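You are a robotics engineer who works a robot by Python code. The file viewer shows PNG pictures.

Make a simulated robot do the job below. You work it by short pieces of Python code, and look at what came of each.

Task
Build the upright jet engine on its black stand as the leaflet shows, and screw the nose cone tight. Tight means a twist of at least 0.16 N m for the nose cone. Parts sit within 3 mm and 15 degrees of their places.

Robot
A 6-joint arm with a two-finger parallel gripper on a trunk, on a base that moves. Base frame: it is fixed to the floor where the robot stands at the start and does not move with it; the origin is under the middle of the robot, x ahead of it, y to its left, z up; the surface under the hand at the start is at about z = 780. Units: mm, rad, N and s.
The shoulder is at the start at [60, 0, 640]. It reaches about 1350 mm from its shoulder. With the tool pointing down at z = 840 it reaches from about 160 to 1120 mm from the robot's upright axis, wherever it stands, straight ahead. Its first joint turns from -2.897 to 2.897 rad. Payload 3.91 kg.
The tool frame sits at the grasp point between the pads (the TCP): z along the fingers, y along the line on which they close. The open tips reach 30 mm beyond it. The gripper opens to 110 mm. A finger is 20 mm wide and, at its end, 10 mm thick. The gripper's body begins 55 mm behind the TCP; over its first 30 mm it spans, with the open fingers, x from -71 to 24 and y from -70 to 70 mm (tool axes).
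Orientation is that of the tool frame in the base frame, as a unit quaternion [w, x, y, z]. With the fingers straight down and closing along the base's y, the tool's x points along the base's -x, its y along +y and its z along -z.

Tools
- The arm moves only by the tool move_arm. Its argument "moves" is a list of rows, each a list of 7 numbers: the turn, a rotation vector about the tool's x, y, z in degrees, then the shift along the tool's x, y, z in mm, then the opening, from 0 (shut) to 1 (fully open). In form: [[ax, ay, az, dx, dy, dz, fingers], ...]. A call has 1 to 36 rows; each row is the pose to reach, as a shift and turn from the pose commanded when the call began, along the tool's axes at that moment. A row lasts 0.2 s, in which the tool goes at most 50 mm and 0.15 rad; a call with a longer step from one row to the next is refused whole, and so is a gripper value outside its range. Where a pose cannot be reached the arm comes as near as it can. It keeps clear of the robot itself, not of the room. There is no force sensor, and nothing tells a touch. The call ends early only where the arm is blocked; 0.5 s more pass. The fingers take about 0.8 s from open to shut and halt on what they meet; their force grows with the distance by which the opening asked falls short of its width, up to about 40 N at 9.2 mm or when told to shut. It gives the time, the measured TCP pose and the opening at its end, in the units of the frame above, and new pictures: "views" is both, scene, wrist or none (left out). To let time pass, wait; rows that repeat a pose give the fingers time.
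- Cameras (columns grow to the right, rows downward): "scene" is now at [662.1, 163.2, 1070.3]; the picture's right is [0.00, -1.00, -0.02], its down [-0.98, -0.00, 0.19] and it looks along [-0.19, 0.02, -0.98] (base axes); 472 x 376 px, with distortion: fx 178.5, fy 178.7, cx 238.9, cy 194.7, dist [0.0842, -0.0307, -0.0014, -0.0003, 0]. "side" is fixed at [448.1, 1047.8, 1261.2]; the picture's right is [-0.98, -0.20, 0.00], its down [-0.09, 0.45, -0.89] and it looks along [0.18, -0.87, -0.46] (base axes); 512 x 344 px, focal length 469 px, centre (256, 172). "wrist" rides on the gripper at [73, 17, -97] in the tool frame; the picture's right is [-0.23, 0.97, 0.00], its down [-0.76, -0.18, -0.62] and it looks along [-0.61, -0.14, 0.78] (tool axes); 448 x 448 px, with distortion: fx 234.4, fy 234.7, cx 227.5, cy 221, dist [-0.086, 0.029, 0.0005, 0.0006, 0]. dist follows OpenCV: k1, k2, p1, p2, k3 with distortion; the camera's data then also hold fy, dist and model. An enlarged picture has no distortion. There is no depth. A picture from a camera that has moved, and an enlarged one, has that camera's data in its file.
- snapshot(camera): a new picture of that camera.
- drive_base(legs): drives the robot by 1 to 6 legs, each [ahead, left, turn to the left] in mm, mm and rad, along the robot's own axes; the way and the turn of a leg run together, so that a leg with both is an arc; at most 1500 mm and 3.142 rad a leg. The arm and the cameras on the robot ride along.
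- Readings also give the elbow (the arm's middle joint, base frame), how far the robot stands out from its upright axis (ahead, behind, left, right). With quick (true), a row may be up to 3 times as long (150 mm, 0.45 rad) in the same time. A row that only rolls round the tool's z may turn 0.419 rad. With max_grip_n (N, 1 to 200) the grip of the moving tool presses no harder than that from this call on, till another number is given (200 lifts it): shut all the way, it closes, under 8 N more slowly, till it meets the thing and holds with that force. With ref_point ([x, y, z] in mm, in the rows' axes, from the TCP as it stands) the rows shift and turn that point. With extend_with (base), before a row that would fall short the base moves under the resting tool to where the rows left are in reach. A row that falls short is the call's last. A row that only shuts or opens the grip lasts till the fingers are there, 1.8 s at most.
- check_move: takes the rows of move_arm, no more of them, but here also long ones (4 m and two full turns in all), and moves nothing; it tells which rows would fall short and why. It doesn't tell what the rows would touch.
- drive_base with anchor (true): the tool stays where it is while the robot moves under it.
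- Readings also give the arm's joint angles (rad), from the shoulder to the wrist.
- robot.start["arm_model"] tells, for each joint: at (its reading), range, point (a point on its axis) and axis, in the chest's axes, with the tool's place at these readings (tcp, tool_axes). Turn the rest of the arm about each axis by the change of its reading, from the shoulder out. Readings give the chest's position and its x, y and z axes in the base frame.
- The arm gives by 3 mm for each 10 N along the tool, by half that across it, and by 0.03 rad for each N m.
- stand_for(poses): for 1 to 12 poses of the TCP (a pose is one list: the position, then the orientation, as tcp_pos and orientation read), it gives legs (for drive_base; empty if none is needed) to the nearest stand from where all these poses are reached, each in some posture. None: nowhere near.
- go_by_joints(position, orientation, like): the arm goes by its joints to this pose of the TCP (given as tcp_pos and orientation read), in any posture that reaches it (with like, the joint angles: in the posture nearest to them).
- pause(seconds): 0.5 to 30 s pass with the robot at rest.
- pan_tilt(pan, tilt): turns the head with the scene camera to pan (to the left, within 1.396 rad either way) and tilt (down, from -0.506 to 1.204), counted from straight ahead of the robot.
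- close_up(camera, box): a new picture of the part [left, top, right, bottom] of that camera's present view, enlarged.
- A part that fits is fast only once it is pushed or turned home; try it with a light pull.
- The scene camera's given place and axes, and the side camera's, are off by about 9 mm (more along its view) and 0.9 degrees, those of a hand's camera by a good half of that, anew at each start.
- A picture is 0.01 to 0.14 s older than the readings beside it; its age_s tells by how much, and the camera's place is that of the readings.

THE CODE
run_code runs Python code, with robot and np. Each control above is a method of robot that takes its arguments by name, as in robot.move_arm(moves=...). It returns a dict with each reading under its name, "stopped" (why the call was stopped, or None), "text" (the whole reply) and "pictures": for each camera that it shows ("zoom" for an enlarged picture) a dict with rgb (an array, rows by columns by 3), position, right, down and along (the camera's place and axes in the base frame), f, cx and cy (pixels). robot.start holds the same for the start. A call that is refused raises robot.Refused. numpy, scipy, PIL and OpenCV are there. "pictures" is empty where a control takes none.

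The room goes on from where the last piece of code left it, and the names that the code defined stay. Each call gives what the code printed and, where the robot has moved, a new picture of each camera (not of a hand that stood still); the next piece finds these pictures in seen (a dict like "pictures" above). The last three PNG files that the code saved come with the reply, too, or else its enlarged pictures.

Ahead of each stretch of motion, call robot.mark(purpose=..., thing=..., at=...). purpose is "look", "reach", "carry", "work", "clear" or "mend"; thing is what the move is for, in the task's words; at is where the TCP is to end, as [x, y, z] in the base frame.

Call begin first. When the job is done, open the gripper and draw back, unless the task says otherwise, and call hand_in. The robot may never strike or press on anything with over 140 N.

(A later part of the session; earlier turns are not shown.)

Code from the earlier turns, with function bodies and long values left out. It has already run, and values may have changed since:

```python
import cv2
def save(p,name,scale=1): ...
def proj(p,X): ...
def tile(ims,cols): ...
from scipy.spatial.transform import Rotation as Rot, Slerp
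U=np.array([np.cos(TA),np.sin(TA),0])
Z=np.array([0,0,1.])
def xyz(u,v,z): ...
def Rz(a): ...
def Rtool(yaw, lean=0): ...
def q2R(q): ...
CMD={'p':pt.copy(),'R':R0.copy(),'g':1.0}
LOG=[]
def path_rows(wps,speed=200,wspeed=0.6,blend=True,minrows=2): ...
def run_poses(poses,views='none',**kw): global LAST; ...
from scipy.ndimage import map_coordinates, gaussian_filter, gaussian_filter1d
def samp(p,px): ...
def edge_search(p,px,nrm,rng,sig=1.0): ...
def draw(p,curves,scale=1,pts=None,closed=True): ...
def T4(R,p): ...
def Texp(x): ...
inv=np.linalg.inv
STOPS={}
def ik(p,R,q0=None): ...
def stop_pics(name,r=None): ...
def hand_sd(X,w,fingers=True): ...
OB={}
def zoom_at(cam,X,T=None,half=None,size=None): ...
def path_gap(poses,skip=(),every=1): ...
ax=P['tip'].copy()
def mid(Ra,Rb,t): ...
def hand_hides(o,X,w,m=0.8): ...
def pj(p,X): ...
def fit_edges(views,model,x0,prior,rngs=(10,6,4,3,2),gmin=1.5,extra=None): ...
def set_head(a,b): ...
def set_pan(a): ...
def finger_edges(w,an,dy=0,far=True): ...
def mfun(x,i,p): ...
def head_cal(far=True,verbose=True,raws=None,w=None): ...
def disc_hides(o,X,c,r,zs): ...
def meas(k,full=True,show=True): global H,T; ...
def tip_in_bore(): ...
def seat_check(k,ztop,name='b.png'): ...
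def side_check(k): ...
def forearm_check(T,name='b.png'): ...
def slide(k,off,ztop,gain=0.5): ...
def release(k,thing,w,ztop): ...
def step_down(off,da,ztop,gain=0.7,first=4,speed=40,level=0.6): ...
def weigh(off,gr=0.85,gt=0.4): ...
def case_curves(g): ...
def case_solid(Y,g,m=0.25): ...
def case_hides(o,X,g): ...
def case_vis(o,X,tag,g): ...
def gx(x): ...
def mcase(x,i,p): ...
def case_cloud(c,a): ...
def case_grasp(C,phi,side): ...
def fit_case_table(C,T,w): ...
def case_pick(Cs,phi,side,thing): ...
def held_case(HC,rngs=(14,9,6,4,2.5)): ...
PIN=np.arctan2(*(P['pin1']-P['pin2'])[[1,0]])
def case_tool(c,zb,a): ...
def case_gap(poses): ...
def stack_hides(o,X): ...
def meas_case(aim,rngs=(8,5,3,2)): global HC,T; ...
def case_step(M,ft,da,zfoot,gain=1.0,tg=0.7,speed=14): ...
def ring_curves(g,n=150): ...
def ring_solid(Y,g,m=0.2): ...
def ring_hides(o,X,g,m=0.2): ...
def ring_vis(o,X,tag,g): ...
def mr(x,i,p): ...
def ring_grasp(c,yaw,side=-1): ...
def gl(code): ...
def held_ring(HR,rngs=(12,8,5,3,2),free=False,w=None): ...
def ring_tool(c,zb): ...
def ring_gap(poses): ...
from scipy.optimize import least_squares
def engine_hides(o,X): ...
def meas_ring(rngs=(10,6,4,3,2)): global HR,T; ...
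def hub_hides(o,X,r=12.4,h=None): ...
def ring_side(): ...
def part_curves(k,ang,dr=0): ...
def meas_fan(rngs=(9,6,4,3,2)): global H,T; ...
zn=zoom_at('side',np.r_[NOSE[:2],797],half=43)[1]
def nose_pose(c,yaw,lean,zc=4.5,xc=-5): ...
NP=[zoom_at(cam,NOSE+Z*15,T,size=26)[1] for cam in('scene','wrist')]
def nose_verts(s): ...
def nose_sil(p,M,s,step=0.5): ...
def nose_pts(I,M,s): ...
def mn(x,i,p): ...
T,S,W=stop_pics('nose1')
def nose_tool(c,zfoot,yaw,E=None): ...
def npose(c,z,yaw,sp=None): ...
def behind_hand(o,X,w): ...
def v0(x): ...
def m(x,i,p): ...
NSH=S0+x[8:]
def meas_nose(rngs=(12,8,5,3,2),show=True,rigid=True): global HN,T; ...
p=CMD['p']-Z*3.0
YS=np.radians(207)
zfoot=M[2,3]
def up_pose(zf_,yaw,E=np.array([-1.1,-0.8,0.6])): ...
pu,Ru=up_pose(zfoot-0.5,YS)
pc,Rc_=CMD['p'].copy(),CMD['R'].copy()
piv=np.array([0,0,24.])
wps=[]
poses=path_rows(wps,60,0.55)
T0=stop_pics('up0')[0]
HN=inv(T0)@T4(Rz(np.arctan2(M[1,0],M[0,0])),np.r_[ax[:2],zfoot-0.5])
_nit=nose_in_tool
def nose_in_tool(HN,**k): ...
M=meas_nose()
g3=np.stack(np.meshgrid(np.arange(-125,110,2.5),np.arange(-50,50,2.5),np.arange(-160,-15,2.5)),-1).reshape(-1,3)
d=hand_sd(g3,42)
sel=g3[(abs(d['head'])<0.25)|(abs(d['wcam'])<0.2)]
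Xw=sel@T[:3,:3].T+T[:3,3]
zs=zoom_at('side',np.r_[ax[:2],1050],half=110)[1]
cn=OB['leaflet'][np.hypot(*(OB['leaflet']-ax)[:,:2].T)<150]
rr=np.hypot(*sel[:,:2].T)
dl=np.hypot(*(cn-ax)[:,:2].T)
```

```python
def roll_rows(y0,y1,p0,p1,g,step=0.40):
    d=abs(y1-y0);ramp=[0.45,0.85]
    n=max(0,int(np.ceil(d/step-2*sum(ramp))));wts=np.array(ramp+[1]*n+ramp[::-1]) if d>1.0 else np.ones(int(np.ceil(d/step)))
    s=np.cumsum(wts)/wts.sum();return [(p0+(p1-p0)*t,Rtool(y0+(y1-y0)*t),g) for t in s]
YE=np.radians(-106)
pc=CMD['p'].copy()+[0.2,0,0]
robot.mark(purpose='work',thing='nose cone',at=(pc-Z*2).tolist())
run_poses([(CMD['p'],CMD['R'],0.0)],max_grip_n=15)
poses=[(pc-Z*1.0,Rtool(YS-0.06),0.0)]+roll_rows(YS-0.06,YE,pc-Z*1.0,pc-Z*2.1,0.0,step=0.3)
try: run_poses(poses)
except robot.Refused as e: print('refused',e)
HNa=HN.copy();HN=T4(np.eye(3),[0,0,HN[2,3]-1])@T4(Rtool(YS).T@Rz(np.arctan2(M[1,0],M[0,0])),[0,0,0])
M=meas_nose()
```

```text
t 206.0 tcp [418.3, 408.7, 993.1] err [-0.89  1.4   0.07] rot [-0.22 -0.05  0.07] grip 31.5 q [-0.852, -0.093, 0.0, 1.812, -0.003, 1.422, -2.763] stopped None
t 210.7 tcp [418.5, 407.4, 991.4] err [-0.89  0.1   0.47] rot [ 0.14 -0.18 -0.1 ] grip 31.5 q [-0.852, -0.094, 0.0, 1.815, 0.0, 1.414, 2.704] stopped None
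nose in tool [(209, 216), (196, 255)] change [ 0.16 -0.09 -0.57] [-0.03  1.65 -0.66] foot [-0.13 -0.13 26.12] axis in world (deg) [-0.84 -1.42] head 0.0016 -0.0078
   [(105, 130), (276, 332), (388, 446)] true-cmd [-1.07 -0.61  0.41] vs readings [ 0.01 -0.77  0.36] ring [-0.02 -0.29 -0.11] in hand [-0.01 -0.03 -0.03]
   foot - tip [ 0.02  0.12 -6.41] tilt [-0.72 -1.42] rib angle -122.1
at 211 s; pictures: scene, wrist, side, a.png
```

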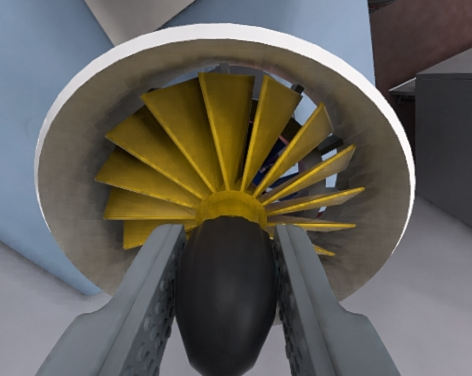

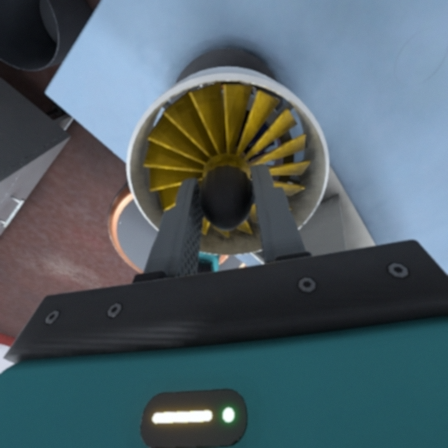

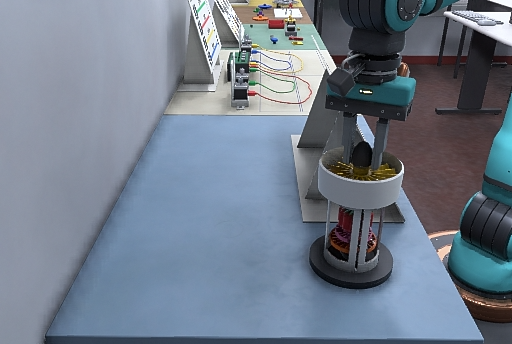

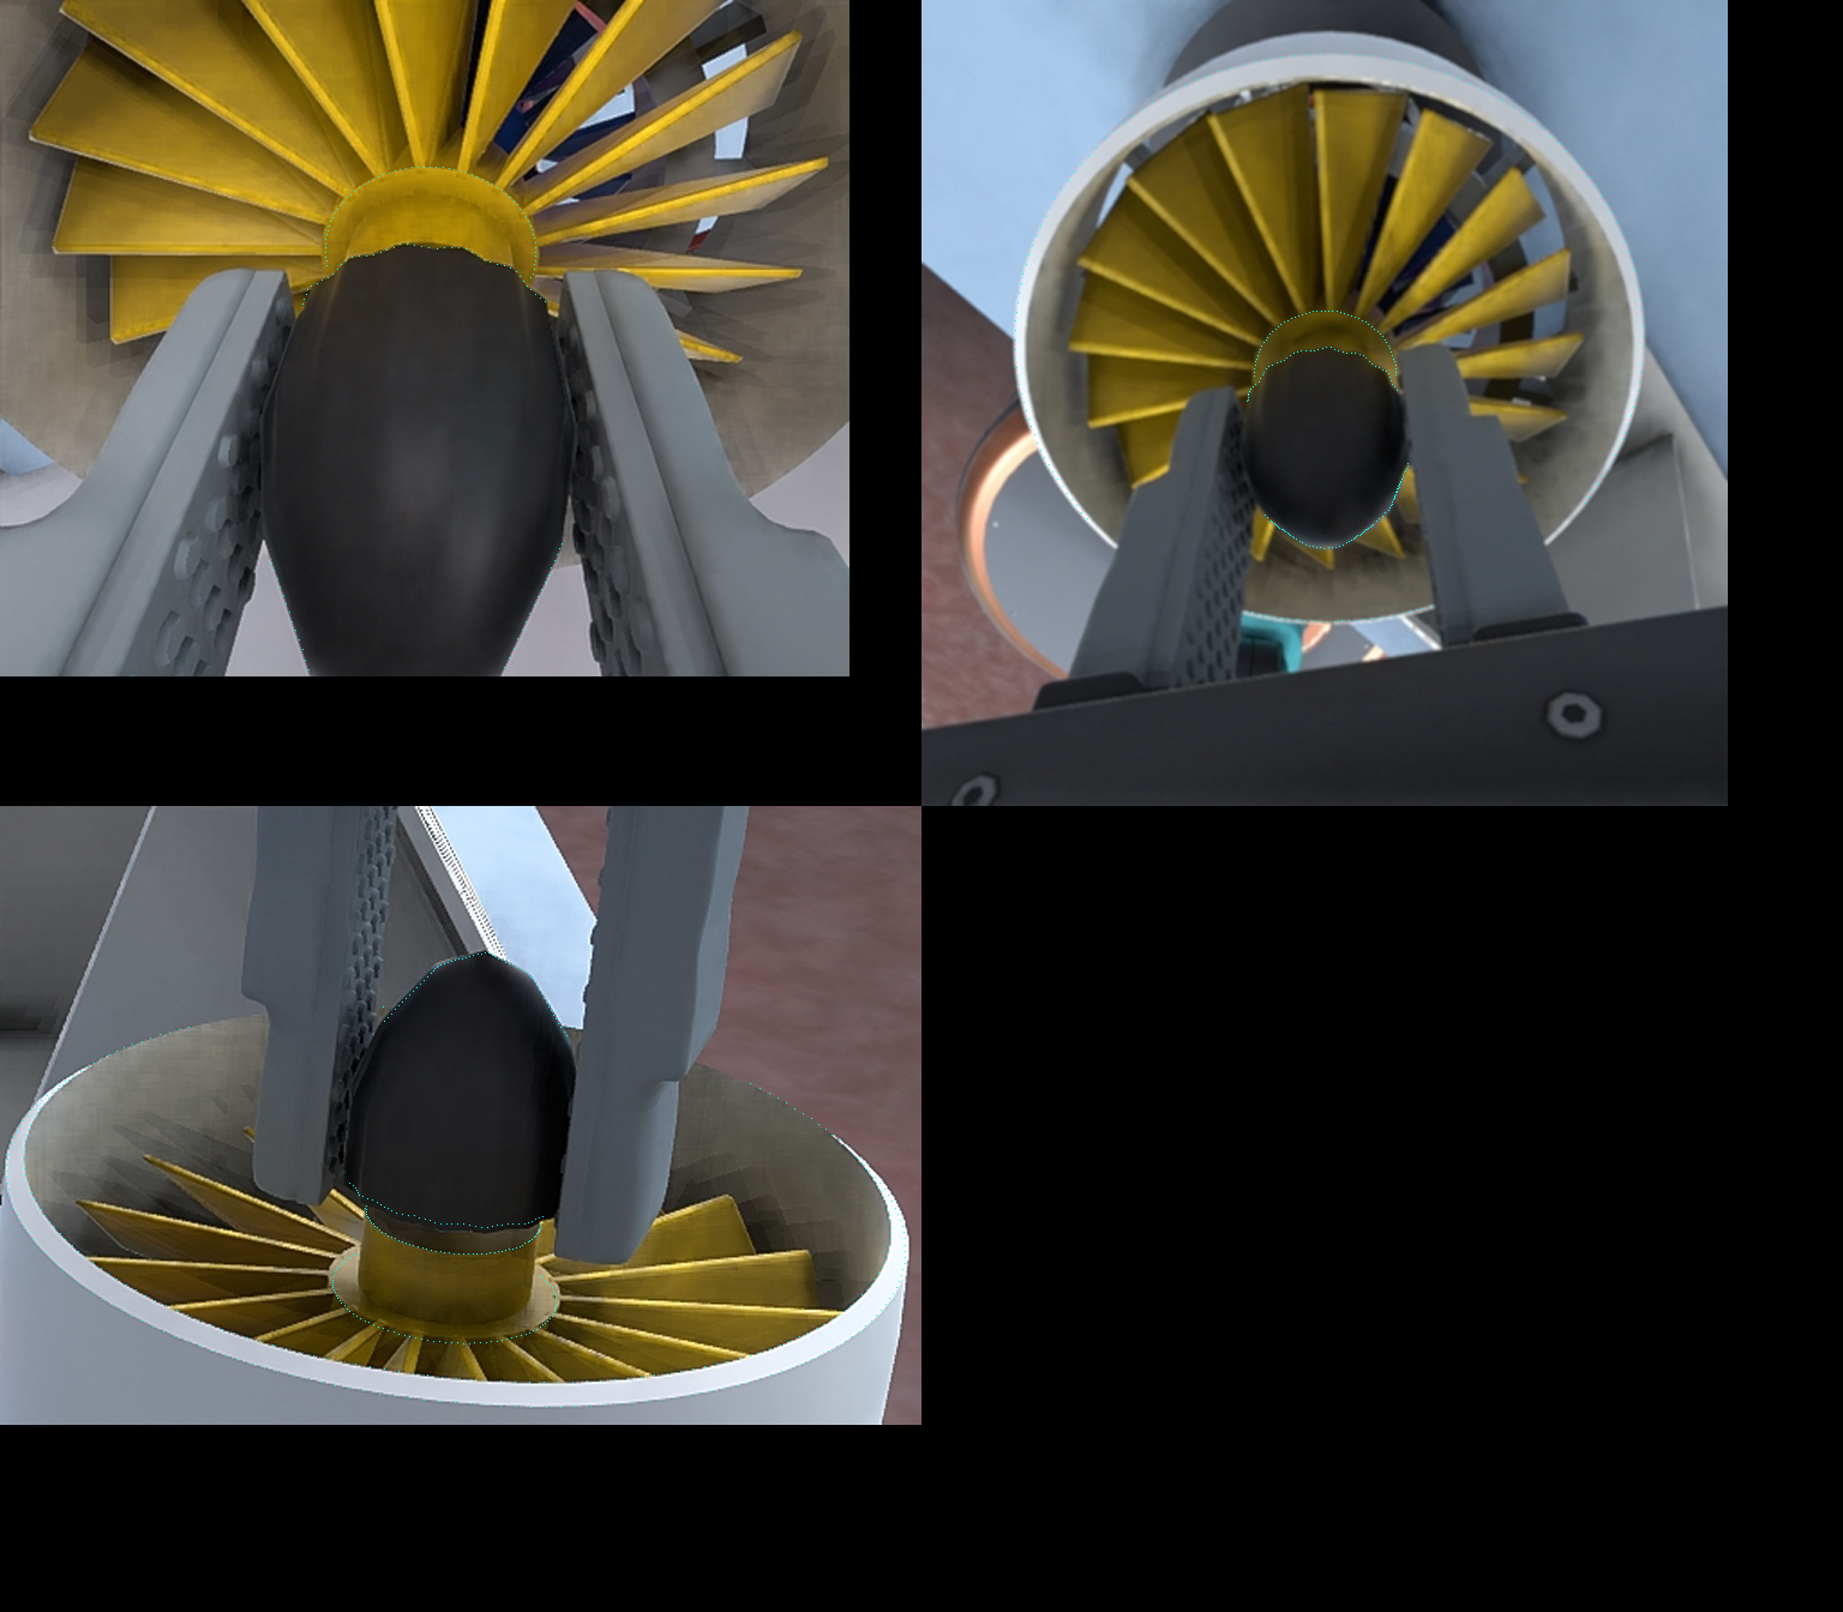

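```python
def nose_side(M,show='b.png',tilt=0.02):
    zs=zoom_at('side',np.r_[ax[:2],975],half=43)[1];samp(zs,np.zeros((1,2)));SI={};Ti=inv(T);w=LAST['grip_width']+1
    M0=T4(Rz(np.arctan2(M[1,0],M[0,0])),np.r_[ax[:2],M[2,3]])
    def m(x,i,p):
        Mx=T4(np.eye(3),[x[0],0,x[1]])@M0@Texp(np.r_[0,0,0,x[2:5]])
        if p is not None: SI[0]=nose_sil(p,Mx,NSH,step=0.3)
        X,Tn=nose_pts(SI[0],Mx,NSH)
        return X,Tn,None if p is None else ~hand_hides((Ti@np.r_[p['position'],1])[:3],X@Ti[:3,:3].T+Ti[:3,3],w,m=0.3)
    x,info,ims=fit_edges([lambda x:zs],m,np.zeros(5),[.5,1,tilt,tilt,.1],rngs=(6,4,2,1.5),gmin=0.8)
    Mx=T4(np.eye(3),[x[0],0,x[1]])@M0@Texp(np.r_[0,0,0,x[2:5]])
    print('side: foot - tip %.2f'%(Mx[2,3]-ax[2]),'sideways %.2f'%x[0],'tilt',np.degrees(Mx[:2,2]),info)
    if show:
        zz=dict(zs);zz['rgb']=np.clip(255*(zs['rgb']/255.)**0.55,0,255).astype(np.uint8);im=draw(zz,[m(x,0,None)[0][::3]],5);c_=(proj(zs,np.r_[ax[:2],975])*5).astype(int);save(im[c_[1]-560:c_[1]+500,c_[0]-450:c_[0]+450],show)
    return Mx
Ms=nose_side(M)
```

```text
side: foot - tip -5.86 sideways -0.03 tilt [-0.04  1.93] [(223, 260)]
at 211 s; pictures: b.png
```

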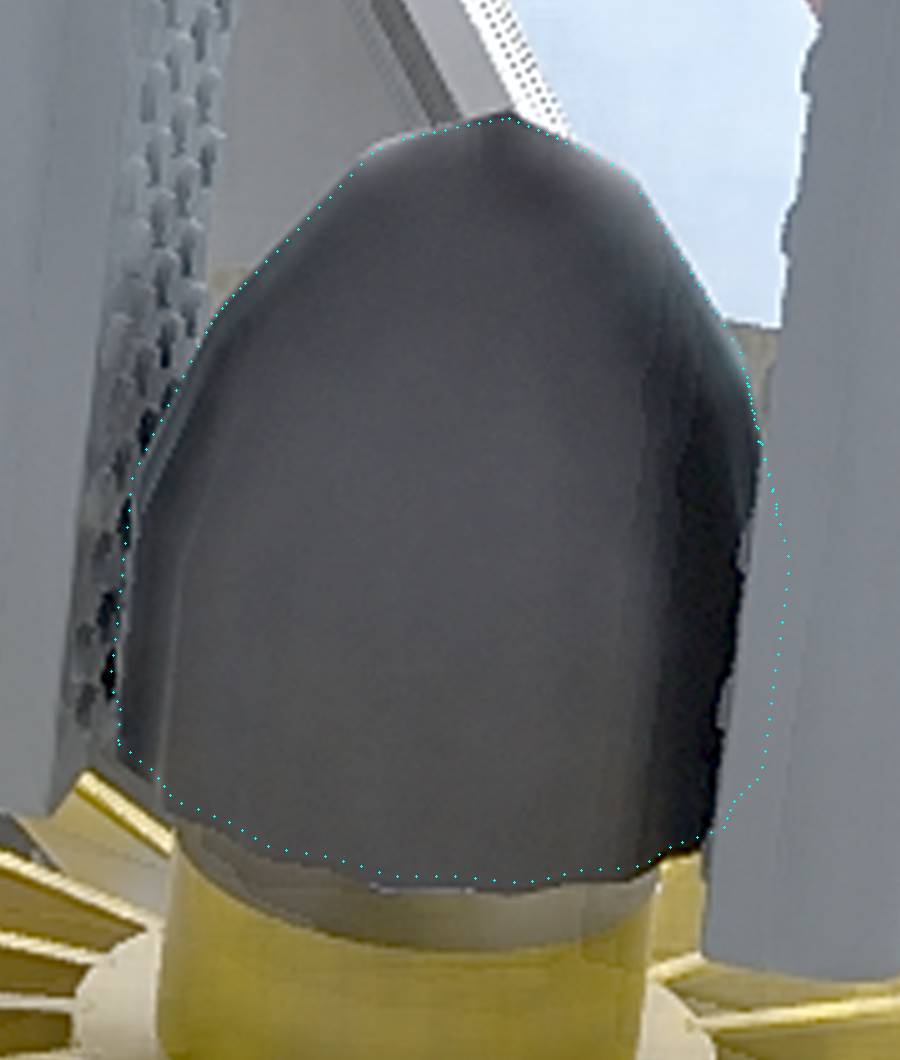

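```python
def side_pics():
    a=zoom_at('side',np.r_[ax[:2],975],half=43)[1];b=zoom_at('side',np.r_[ax[:2],810],half=43)[1];return a,b
def edge_rows(zs):
    """heights (mm above the tip) read from the cone's upper outline and its foot"""
    samp(zs,np.zeros((1,2)));out=[]
    for pts in ([np.r_[ax[:2],0]+xyz(u,0,0) for u in np.linspace(-5,-1,9)],[np.r_[ax[:2],0]+xyz(u,15.3,0) for u in np.linspace(-5,5,21)]):
        zz=np.arange(985,1003,.02) if not out else np.arange(957,968,.02)
        X=np.array(pts)[:,None]+zz[None,:,None]*Z;pr=samp(zs,proj(zs,X.reshape(-1,3)).reshape(len(pts),len(zz),2)).mean(-1)
        dark=gaussian_filter1d(pr,4,axis=1);lo=np.median(dark[:,:60] if not out else dark[:,-60:],axis=1,keepdims=True)
        if not out: g=gaussian_filter1d(pr,6,axis=1,order=1);out.append(np.median(zz[g.argmax(1)]))
        else: out.append(np.median([zz[np.where(d>l+9)[0].max()] for d,l in zip(dark,lo[:,0]) if (d>l+9).any()]))
    return np.array(out)-ax[2]
def stand_turn(b):
    A=cv2.cvtColor(REFB['rgb'],cv2.COLOR_RGB2GRAY).astype(np.float32);B=cv2.cvtColor(b['rgb'],cv2.COLOR_RGB2GRAY).astype(np.float32)
    c_=proj(b,np.r_[ax[:2],815]+44*np.array([np.cos(PIN),np.sin(PIN),0])).astype(int);t=A[c_[1]-50:c_[1]+40,c_[0]-45:c_[0]+45]
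    r_=cv2.matchTemplate(B,t,cv2.TM_CCOEFF_NORMED);j,i=np.unravel_index(r_.argmax(),r_.shape)
    dx=i+0.5*(r_[j,i-1]-r_[j,i+1])/(r_[j,i-1]-2*r_[j,i]+r_[j,i+1])-(c_[0]-45);return 'stand turn %.2f deg (match %.2f)'%(np.degrees(dx/3.8/44),r_.max())
REFA,REFB=side_pics();print(edge_rows(REFA));HIST=[REFA]
def stroke(dz,force=12,y1=YE,step=0.40):
    p0_=CMD['p'].copy();y0=np.arctan2(-CMD['R'][1,0],-CMD['R'][0,0]);y0=y0 if y0>-2.3 else y0+2*np.pi
    robot.mark(purpose='work',thing='nose cone',at=(p0_-Z*dz).tolist())
    poses=[(p0_,CMD['R'],39/110)]+roll_rows(y0,YS,p0_,p0_,39/110)+[(p0_,Rtool(YS),0.0)]
    run_poses(poses,max_grip_n=force)
    return run_poses(roll_rows(YS,y1,p0_,p0_-Z*dz,0.0,step=step))
def report():
    a,b=side_pics();HIST.append(a);print(edge_rows(a),stand_turn(b))
    c_=proj(a,np.r_[ax[:2],975]).astype(int)
    save(tile([np.clip(255*(h['rgb'][c_[1]-110:c_[1]+110,c_[0]-80:c_[0]+80]/255.)**0.6,0,255).astype(np.uint8) for h in HIST[-4:]],4),'b.png',3)
stroke(1.1);report()
```

```text
[26.35 -6.99]
t 215.7 tcp [418.4, 407.1, 991.1] err [-0.99 -0.2   0.17] rot [0.08 0.14 0.18] grip 30.8 q [-0.85, -0.093, 0.0, 1.815, 0.002, 1.417, -2.765] stopped None
t 219.5 tcp [416.2, 407.4, 988.9] err [-3.19  0.1  -0.93] rot [-0.09 -0.07 -0.1 ] grip 30.5 q [-0.85, -0.093, 0.0, 1.817, 0.0, 1.415, 2.704] stopped None
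[25.31 -8.33] stand turn -0.01 deg (match 0.99)
at 220 s; pictures: scene, wrist, side, b.png
```

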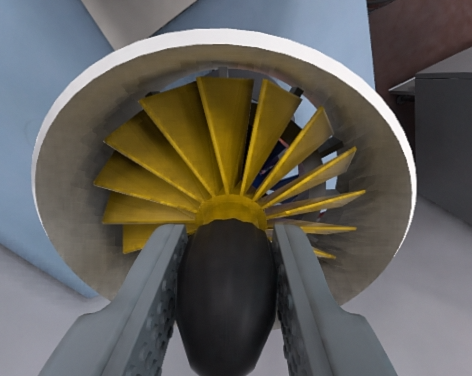

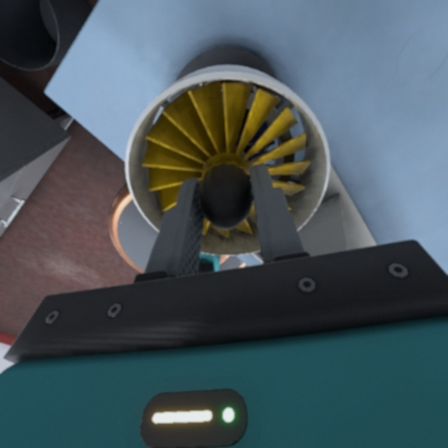

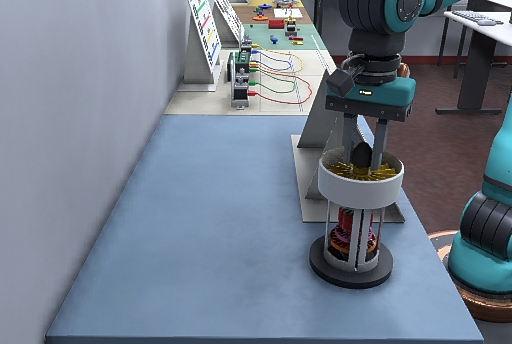

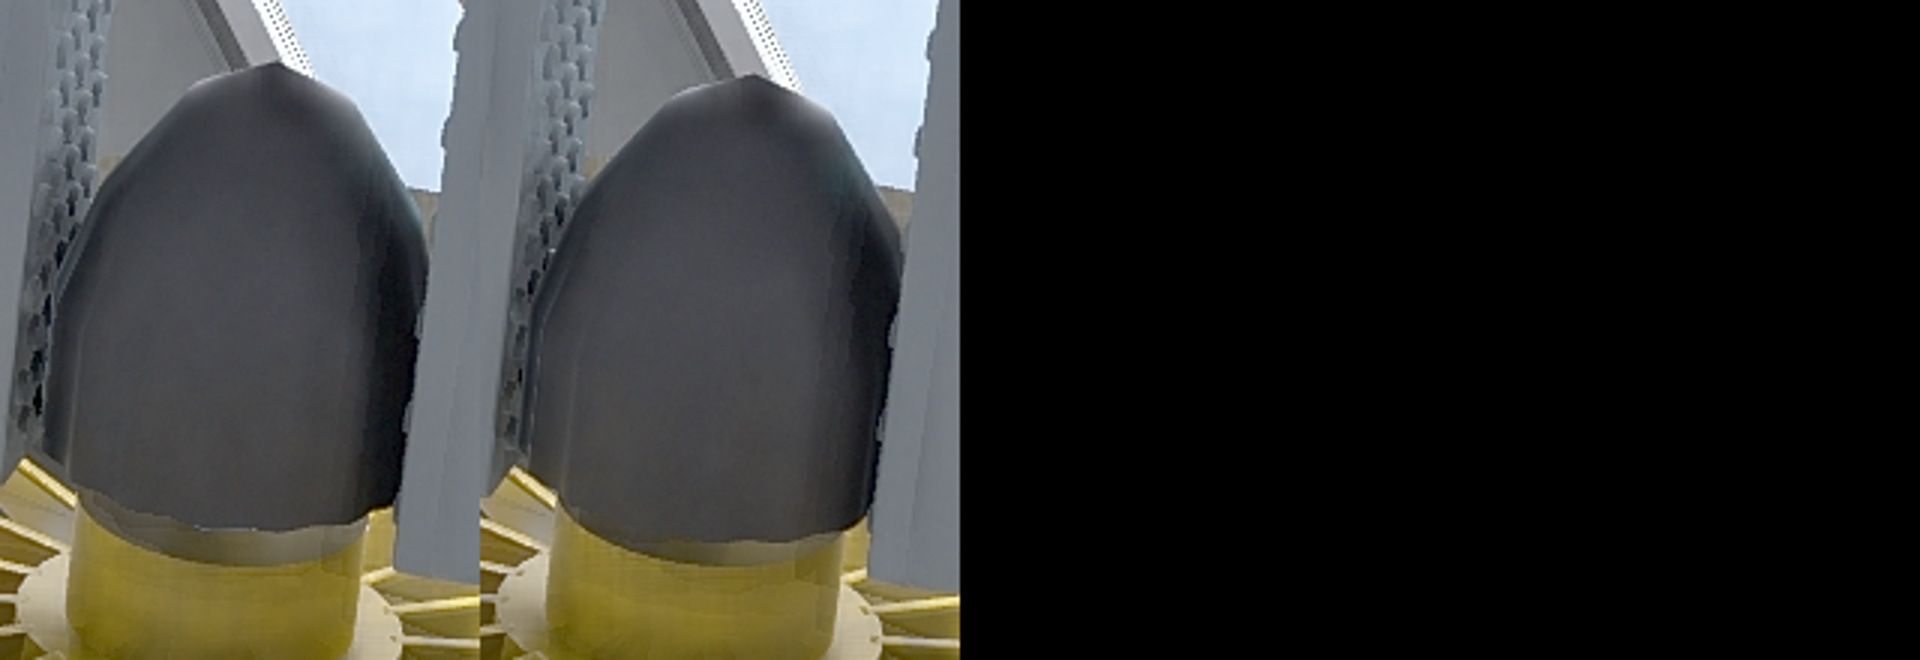

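```python
stroke(1.1);report();stroke(1.1);report()
```

```text
t 224.5 tcp [418.3, 407.3, 991.6] err [-1.09 -0.    1.77] rot [0.06 0.25 0.18] grip 31.5 q [-0.85, -0.093, 0.0, 1.815, 0.002, 1.415, -2.768] stopped None
t 228.3 tcp [417.6, 407.2, 988.2] err [-1.79 -0.1  -0.53] rot [-0.02 -0.16 -0.26] grip 31.4 q [-0.852, -0.093, 0.0, 1.819, -0.002, 1.412, 2.707] stopped None
[24.23 -9.45] stand turn -0.04 deg (match 0.99)
t 233.4 tcp [417.6, 406.9, 987.9] err [-1.79 -0.4  -0.83] rot [0.2  0.16 0.18] grip 31.0 q [-0.848, -0.093, 0.0, 1.819, 0.003, 1.414, -2.766] stopped None
t 237.2 tcp [417.3, 407.6, 988.0] err [-2.09  0.3   0.37] rot [ 0.25  0.05 -0.01] grip 31.0 q [-0.85, -0.093, 0.0, 1.82, 0.002, 1.408, 2.7] stopped None
[ 23.73 -10.41] stand turn -0.05 deg (match 0.99)
at 237 s; pictures: scene, wrist, side, b.png
```

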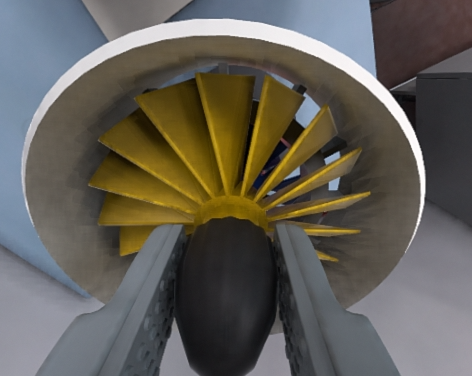

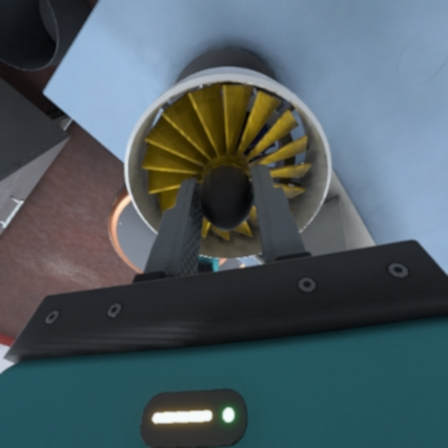

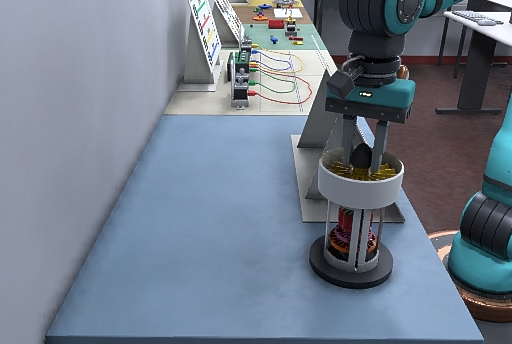

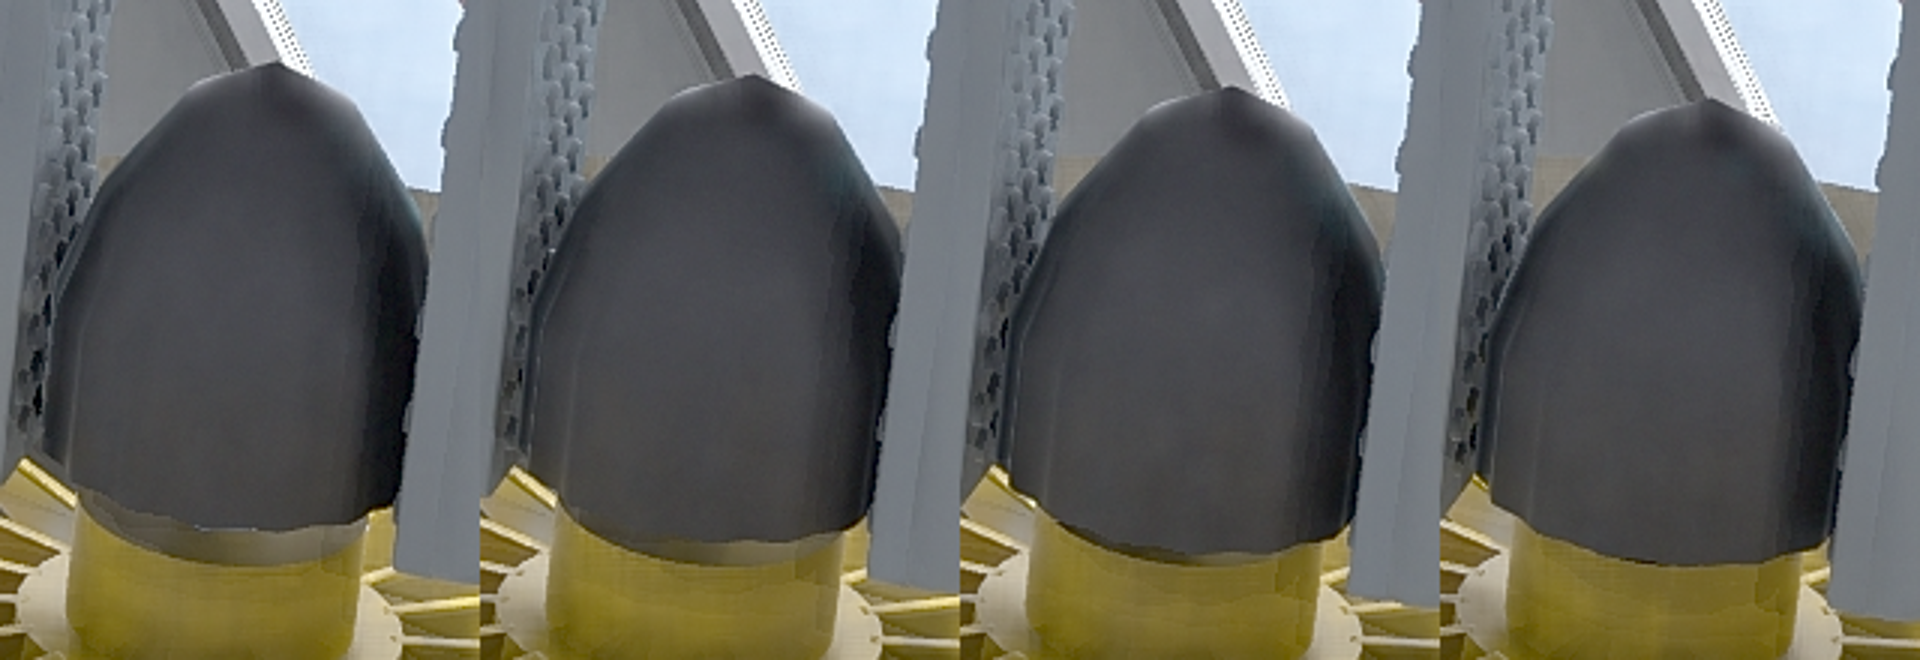

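```python
stroke(1.1);report()
def foot_fit(zs,z0,show=None):
    samp(zs,np.zeros((1,2)));best=None
    for a0 in np.radians([0,5.6,11.2,16.9]):
        SI={}
        def m(x,i,p):
            Mx=T4(Rz(a0+x[2]),np.r_[ax[0]+x[0],ax[1],z0+x[1]])
            if p is not None: SI[0]=nose_sil(p,Mx,NSH,step=0.25)
            X,Tn=nose_pts(SI[0],Mx,NSH)
            return X,Tn,None if p is None else (X[:,2]<z0+x[1]+0.05)&(abs((X-ax)@U)<11.5)
        x,info,ims=fit_edges([lambda x:zs],m,np.zeros(3),[.1,1,.15],rngs=(3,2,1.5),gmin=1.5)
        X,Tn,vis=m(x,0,zs);px=pj(zs,X[vis]);e,g=edge_search(zs,px,np.tile([0,1.],(len(px),1)),1.5);err=np.sqrt(np.mean((e-px)[:,1]**2))
        if best is None or err<best[0]: best=(err,z0+x[1],np.degrees(a0+x[2])%22.5,X[vis])
    return best
for i,h in enumerate(HIST):
    b_=foot_fit(h,ax[2]-7.15-1.09*i);print(i+1,'foot z %.2f rib %.1f rms %.2f'%(b_[1],b_[2],b_[0]))
```

```text
t 242.1 tcp [417.1, 407.6, 987.5] err [-2.29  0.3  -0.13] rot [0.11 0.03 0.18] grip 30.8 q [-0.85, -0.093, 0.0, 1.82, 0.002, 1.41, -2.765] stopped None
t 245.9 tcp [418.4, 406.7, 987.1] err [-0.99 -0.6   0.57] rot [-0.34 -0.12  0.47] grip 31.0 q [-0.85, -0.091, 0.0, 1.82, -0.003, 1.414, 2.695] stopped None
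[ 24.47 -10.83] stand turn -1.79 deg (match 0.97)
1 foot z 964.59 rib 14.5 rms 0.21
2 foot z 963.42 rib 22.4 rms 0.33
3 foot z 962.39 rib 1.1 rms 0.20
4 foot z 961.29 rib 4.3 rms 0.36
5 foot z 960.79 rib 8.2 rms 0.36
at 246 s; pictures: scene, wrist, side, b.png
```

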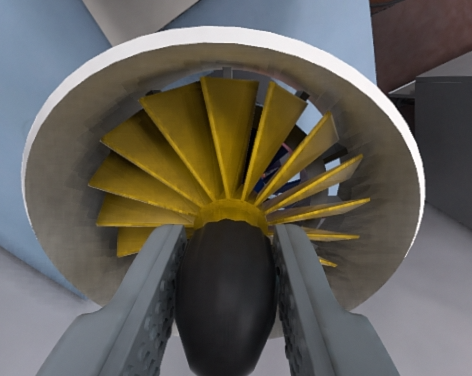

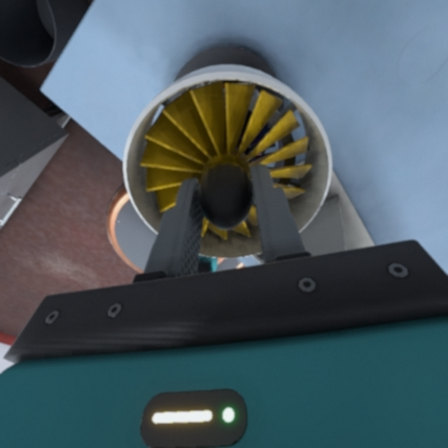

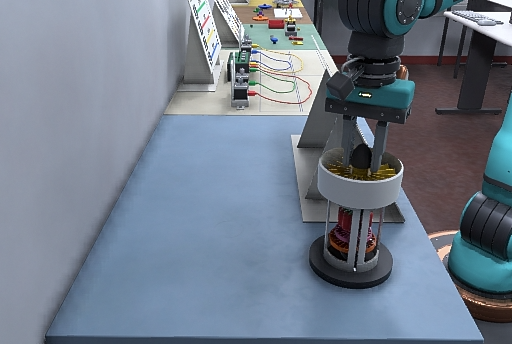

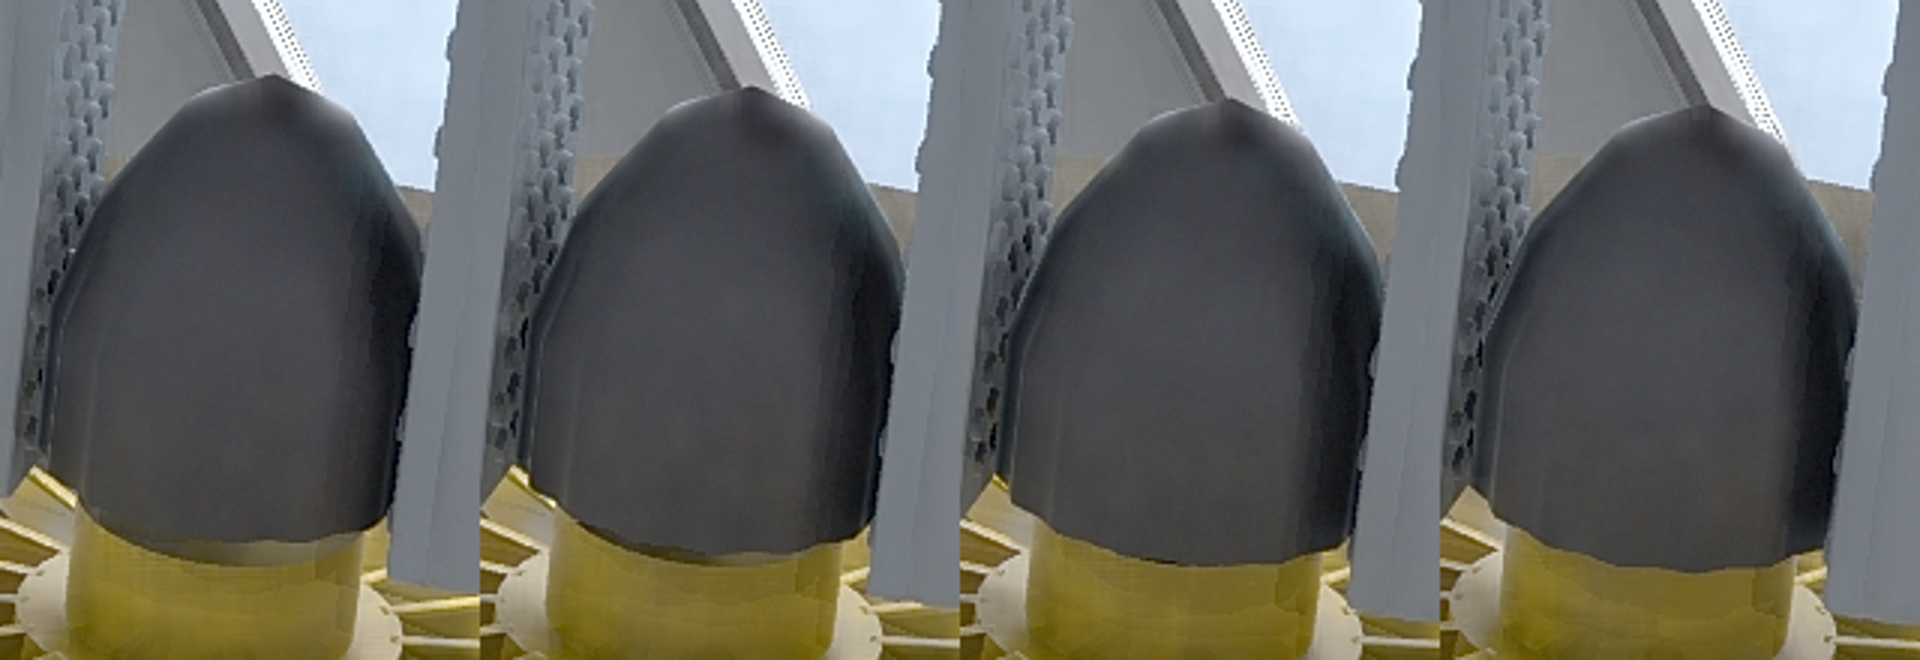

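```python
ks=[k for k in STOPS if k.startswith('n') and k[1:].isdigit()];print(ks[-3:],list(STOPS[ks[-1]].keys()))
s0=STOPS[ks[-1]]
print({k:(type(v).__name__) for k,v in s0.items()})
Wn=robot.snapshot(camera='wrist')['pictures']['wrist']
print([(round(l[1]['t'],1),l[1]['joint angles'][-1],round(float(np.degrees(Rot.from_matrix(q2R(l[1]['orientation'])@l[0]['R'].T).as_rotvec()[2])),2)) for l in LOG[-10:]])
g_=np.clip(255*(NP[0]['rgb']/255.)**0.4,0,255).astype(np.uint8);g2=np.clip(255*(zn['rgb'][110:260,190:320]/255.)**0.4,0,255).astype(np.uint8)
save(tile([cv2.resize(g_[:160,100:370],None,fx=3.5,fy=3.5,interpolation=cv2.INTER_CUBIC),cv2.resize(g2,None,fx=4,fy=4,interpolation=cv2.INTER_CUBIC)],2),'a.png')
```

```text
['n50', 'n51', 'n52'] ['read', 'cmd', 'w', 's', 'head']
{'read': 'ndarray', 'cmd': 'ndarray', 'w': 'ndarray', 's': 'ndarray', 'head': 'int'}
[(206.0, -2.763, 0.07), (210.7, 2.704, -0.1), (215.7, -2.765, 0.18), (219.5, 2.704, -0.1), (224.5, -2.768, 0.18), (228.3, 2.707, -0.26), (233.4, -2.766, 0.18), (237.2, 2.7, -0.01), (242.1, -2.765, 0.18), (245.9, 2.695, 0.47)]
at 246 s; pictures: a.png
```

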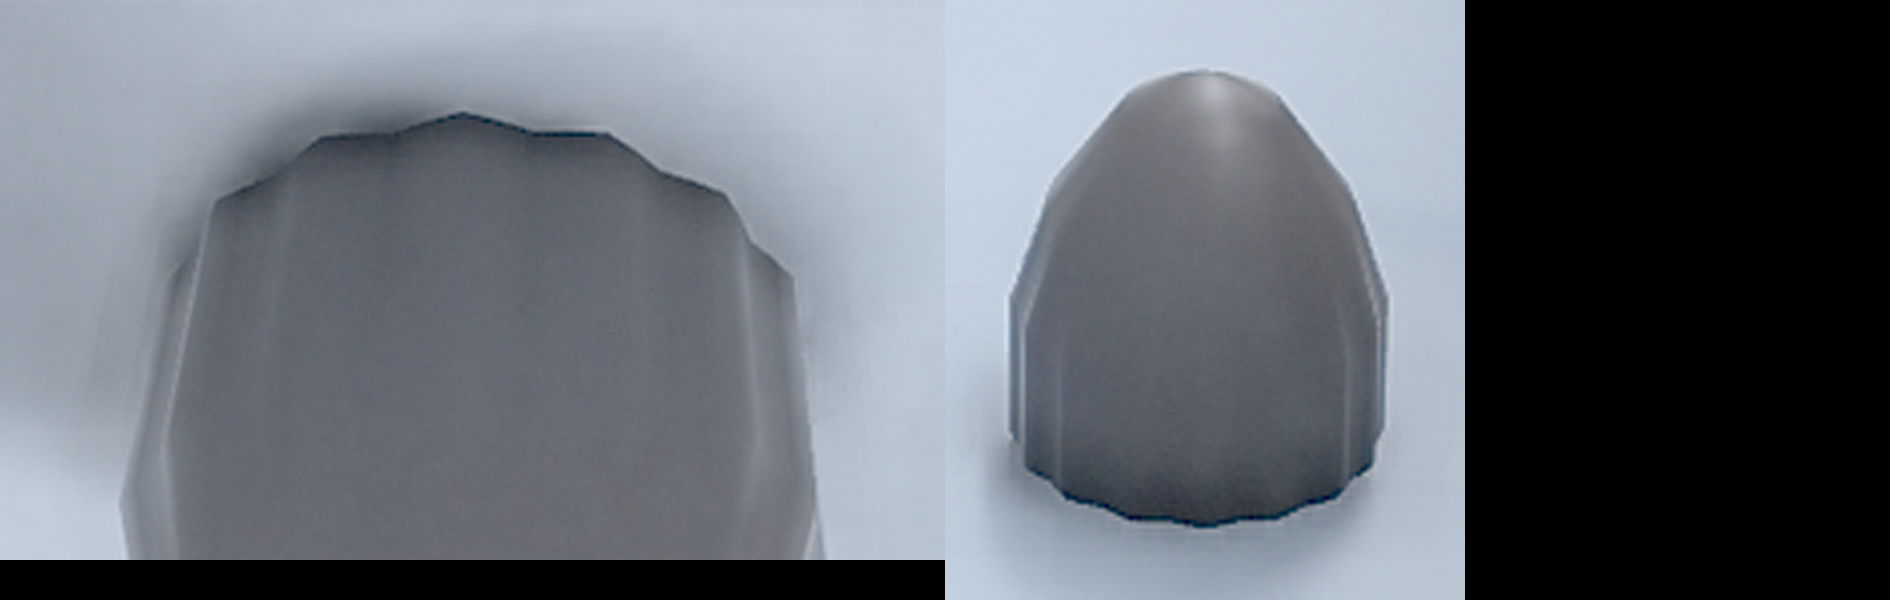

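```python
def wpic(): return robot.snapshot(camera='wrist')['pictures']['wrist']
def undist(p,px):
    K=np.array([[234.4,0,227.5],[0,234.7,221],[0,0,1]]);q=cv2.undistortPoints(px.reshape(-1,1,2).astype(np.float64),K,np.array([-0.086,0.029,0.0005,0.0006,0])).reshape(-1,2)
    d=np.c_[q,np.ones(len(q))];return d/np.linalg.norm(d,axis=1,keepdims=True)
def wrist_turn(A,B):
    """turn of the hand about the vertical between two wrist pictures, from far things in the room (deg, + is anticlockwise)"""
    a=cv2.cvtColor(A['rgb'],cv2.COLOR_RGB2GRAY);b=cv2.cvtColor(B['rgb'],cv2.COLOR_RGB2GRAY)
    mk=np.zeros_like(a);mk[8:275,8:112]=255;mk[170:235,345:400]=255
    p0_=cv2.goodFeaturesToTrack(a,60,0.01,5,mask=mk);p1_,st,er=cv2.calcOpticalFlowPyrLK(a,b,p0_,None,winSize=(17,17),maxLevel=2)
    k=st[:,0]==1;Rc=np.c_[A['right'],A['down'],A['along']];da_=undist(A,p0_[k])@Rc.T;db_=undist(B,p1_[k])@Rc.T
    f=lambda x:(db_@Rot.from_rotvec(x).as_matrix().T-da_).ravel()*234
    s=least_squares(f,np.zeros(3),loss='cauchy',f_scale=0.2);return np.degrees(s.x),int(k.sum()),np.median(abs(s.fun))
WA=wpic()
robot.mark(purpose='work',thing='nose cone',at=CMD['p'].tolist())
pc=CMD['p'].copy()
run_poses([(pc,Rtool(YE),0.0)]+[(pc,Rtool(YE-np.radians(d)),0.0) for d in (1,2,3)],max_grip_n=18)
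WB=wpic();print('hand turned',wrist_turn(WA,WB));report();print(foot_fit(HIST[-1],960.8)[:3])
```

```text
t 247.0 tcp [418.4, 407.1, 987.0] err [-0.99 -0.2   0.47] rot [ 0.07 -0.09  0.7 ] grip 31.0 q [-0.852, -0.093, 0.0, 1.822, -0.002, 1.41, 2.744] stopped None
hand turned (array([ 0.22, -0.27, -2.6 ]), 21, np.float64(0.33495229707844354))
[ 24.47 -10.81] stand turn -1.79 deg (match 0.97)
(np.float64(0.458505477314364), np.float64(960.7837322283206), np.float64(10.0624064948081))
at 247 s; pictures: scene, wrist, side, b.png
```

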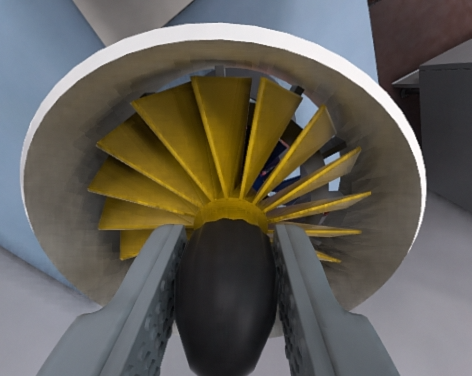

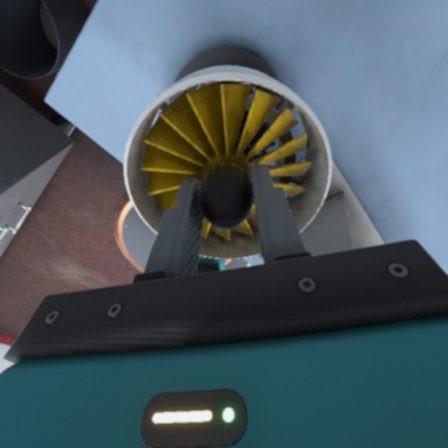

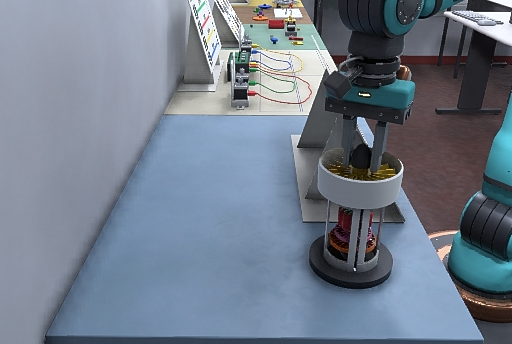

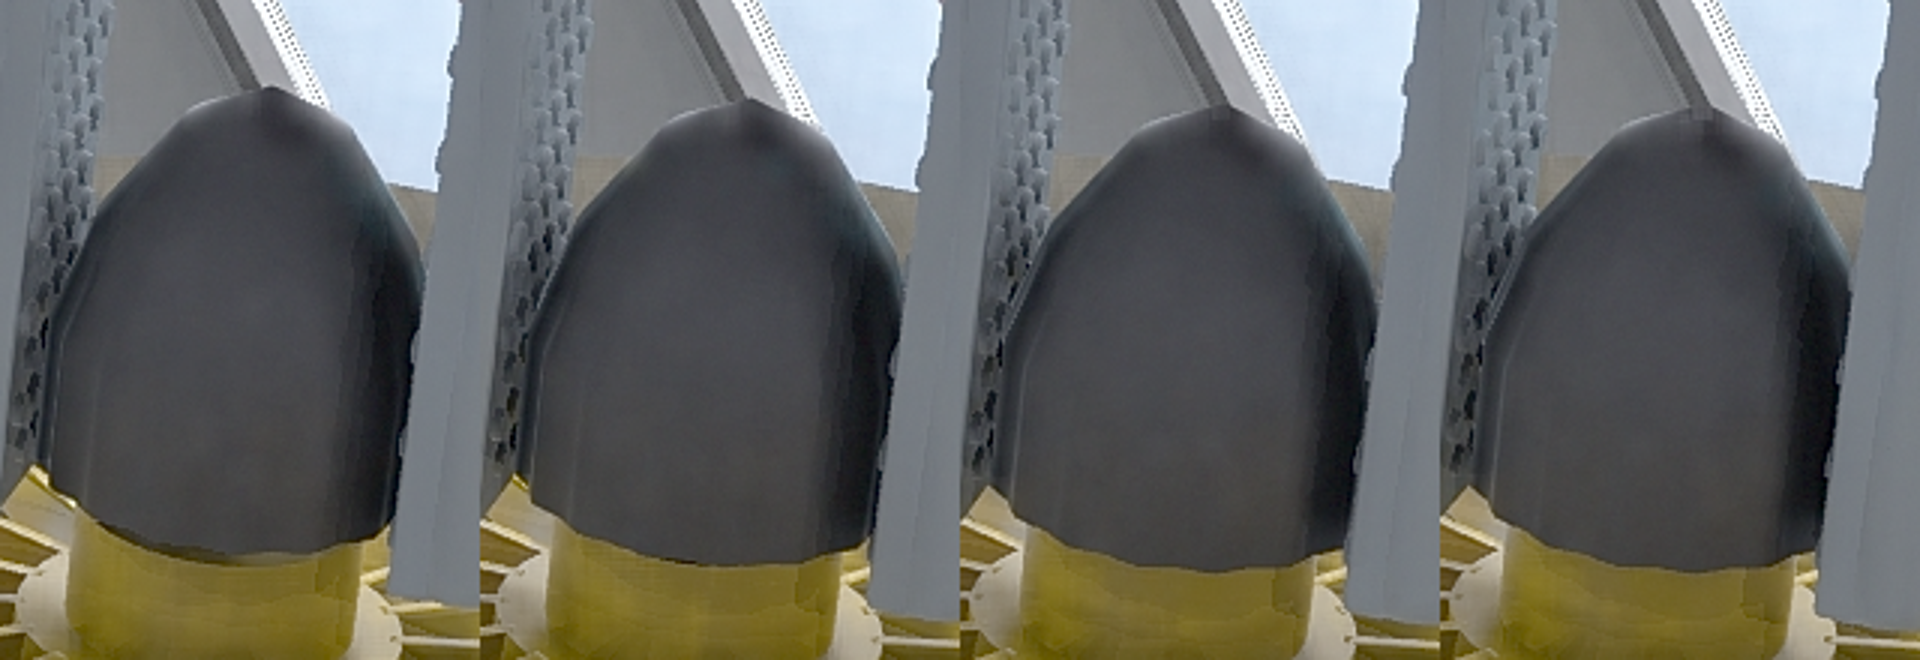

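```python
pc,Rc_=CMD['p'].copy(),CMD['R'].copy();pe=pc+Z*125
robot.mark(purpose='clear',thing='nose cone',at=pe.tolist())
run_poses([(pc,Rc_,50/110)],max_grip_n=200)
WC=wpic();sb=wrist_turn(WB,WC);print('spring-back',sb,'-> N m %.2f'%(np.radians(-sb[0][2])/0.03))
report();print(foot_fit(HIST[-1],960.8)[:3])
CMD['g']=50/110;poses=path_rows([(pc+Z*45,Rc_,56/110,120),(pe,Rc_,1.0)],160);gp=path_gap(poses,skip=('shaft',));print(gp)
assert all(v[0]>5 for k,v in gp)
run_poses(poses)
za=zoom_at('side',np.r_[ax[:2],885],half=125)[1];save(za['rgb'],'a.png',3)
zb=zoom_at('side',np.r_[ax[:2],830],half=56)[1];zc=zoom_at('side',np.r_[ax[:2],950],half=56)[1];save(tile([zb['rgb'],zc['rgb']],2),'c.png',1.8)
```

```text
t 247.5 tcp [417.3, 406.4, 985.6] err [-2.09 -0.9  -0.93] rot [-0.16  0.03  0.04] grip 50.0 q [-0.852, -0.091, 0.0, 1.822, -0.002, 1.41, 2.752] stopped None
spring-back (array([-0.16, -0.04, -0.67]), 25, np.float64(0.11878111873697383)) -> N m 0.39
[ 24.47 -10.81] stand turn -1.80 deg (match 0.97)
(np.float64(0.44158804331639234), np.float64(960.799211218546), np.float64(8.05959365232972))
[('fan/finger', (12.8, 0)), ('ring/finger', (22.3, 0)), ('A/finger', (33.7, 0)), ('B/finger', (34.2, 0)), ('leaflet/head', (42.7, 1))]
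t 249.3 tcp [417.5, 408.0, 1111.1] err [-1.89  0.7  -0.43] rot [-0.23  0.12  0.04] grip 109.8 q [-0.852, -0.08, 0.0, 1.583, -0.002, 1.642, 2.752] stopped None
at 249 s; pictures: scene, wrist, side, b.png, a.png, c.png
```

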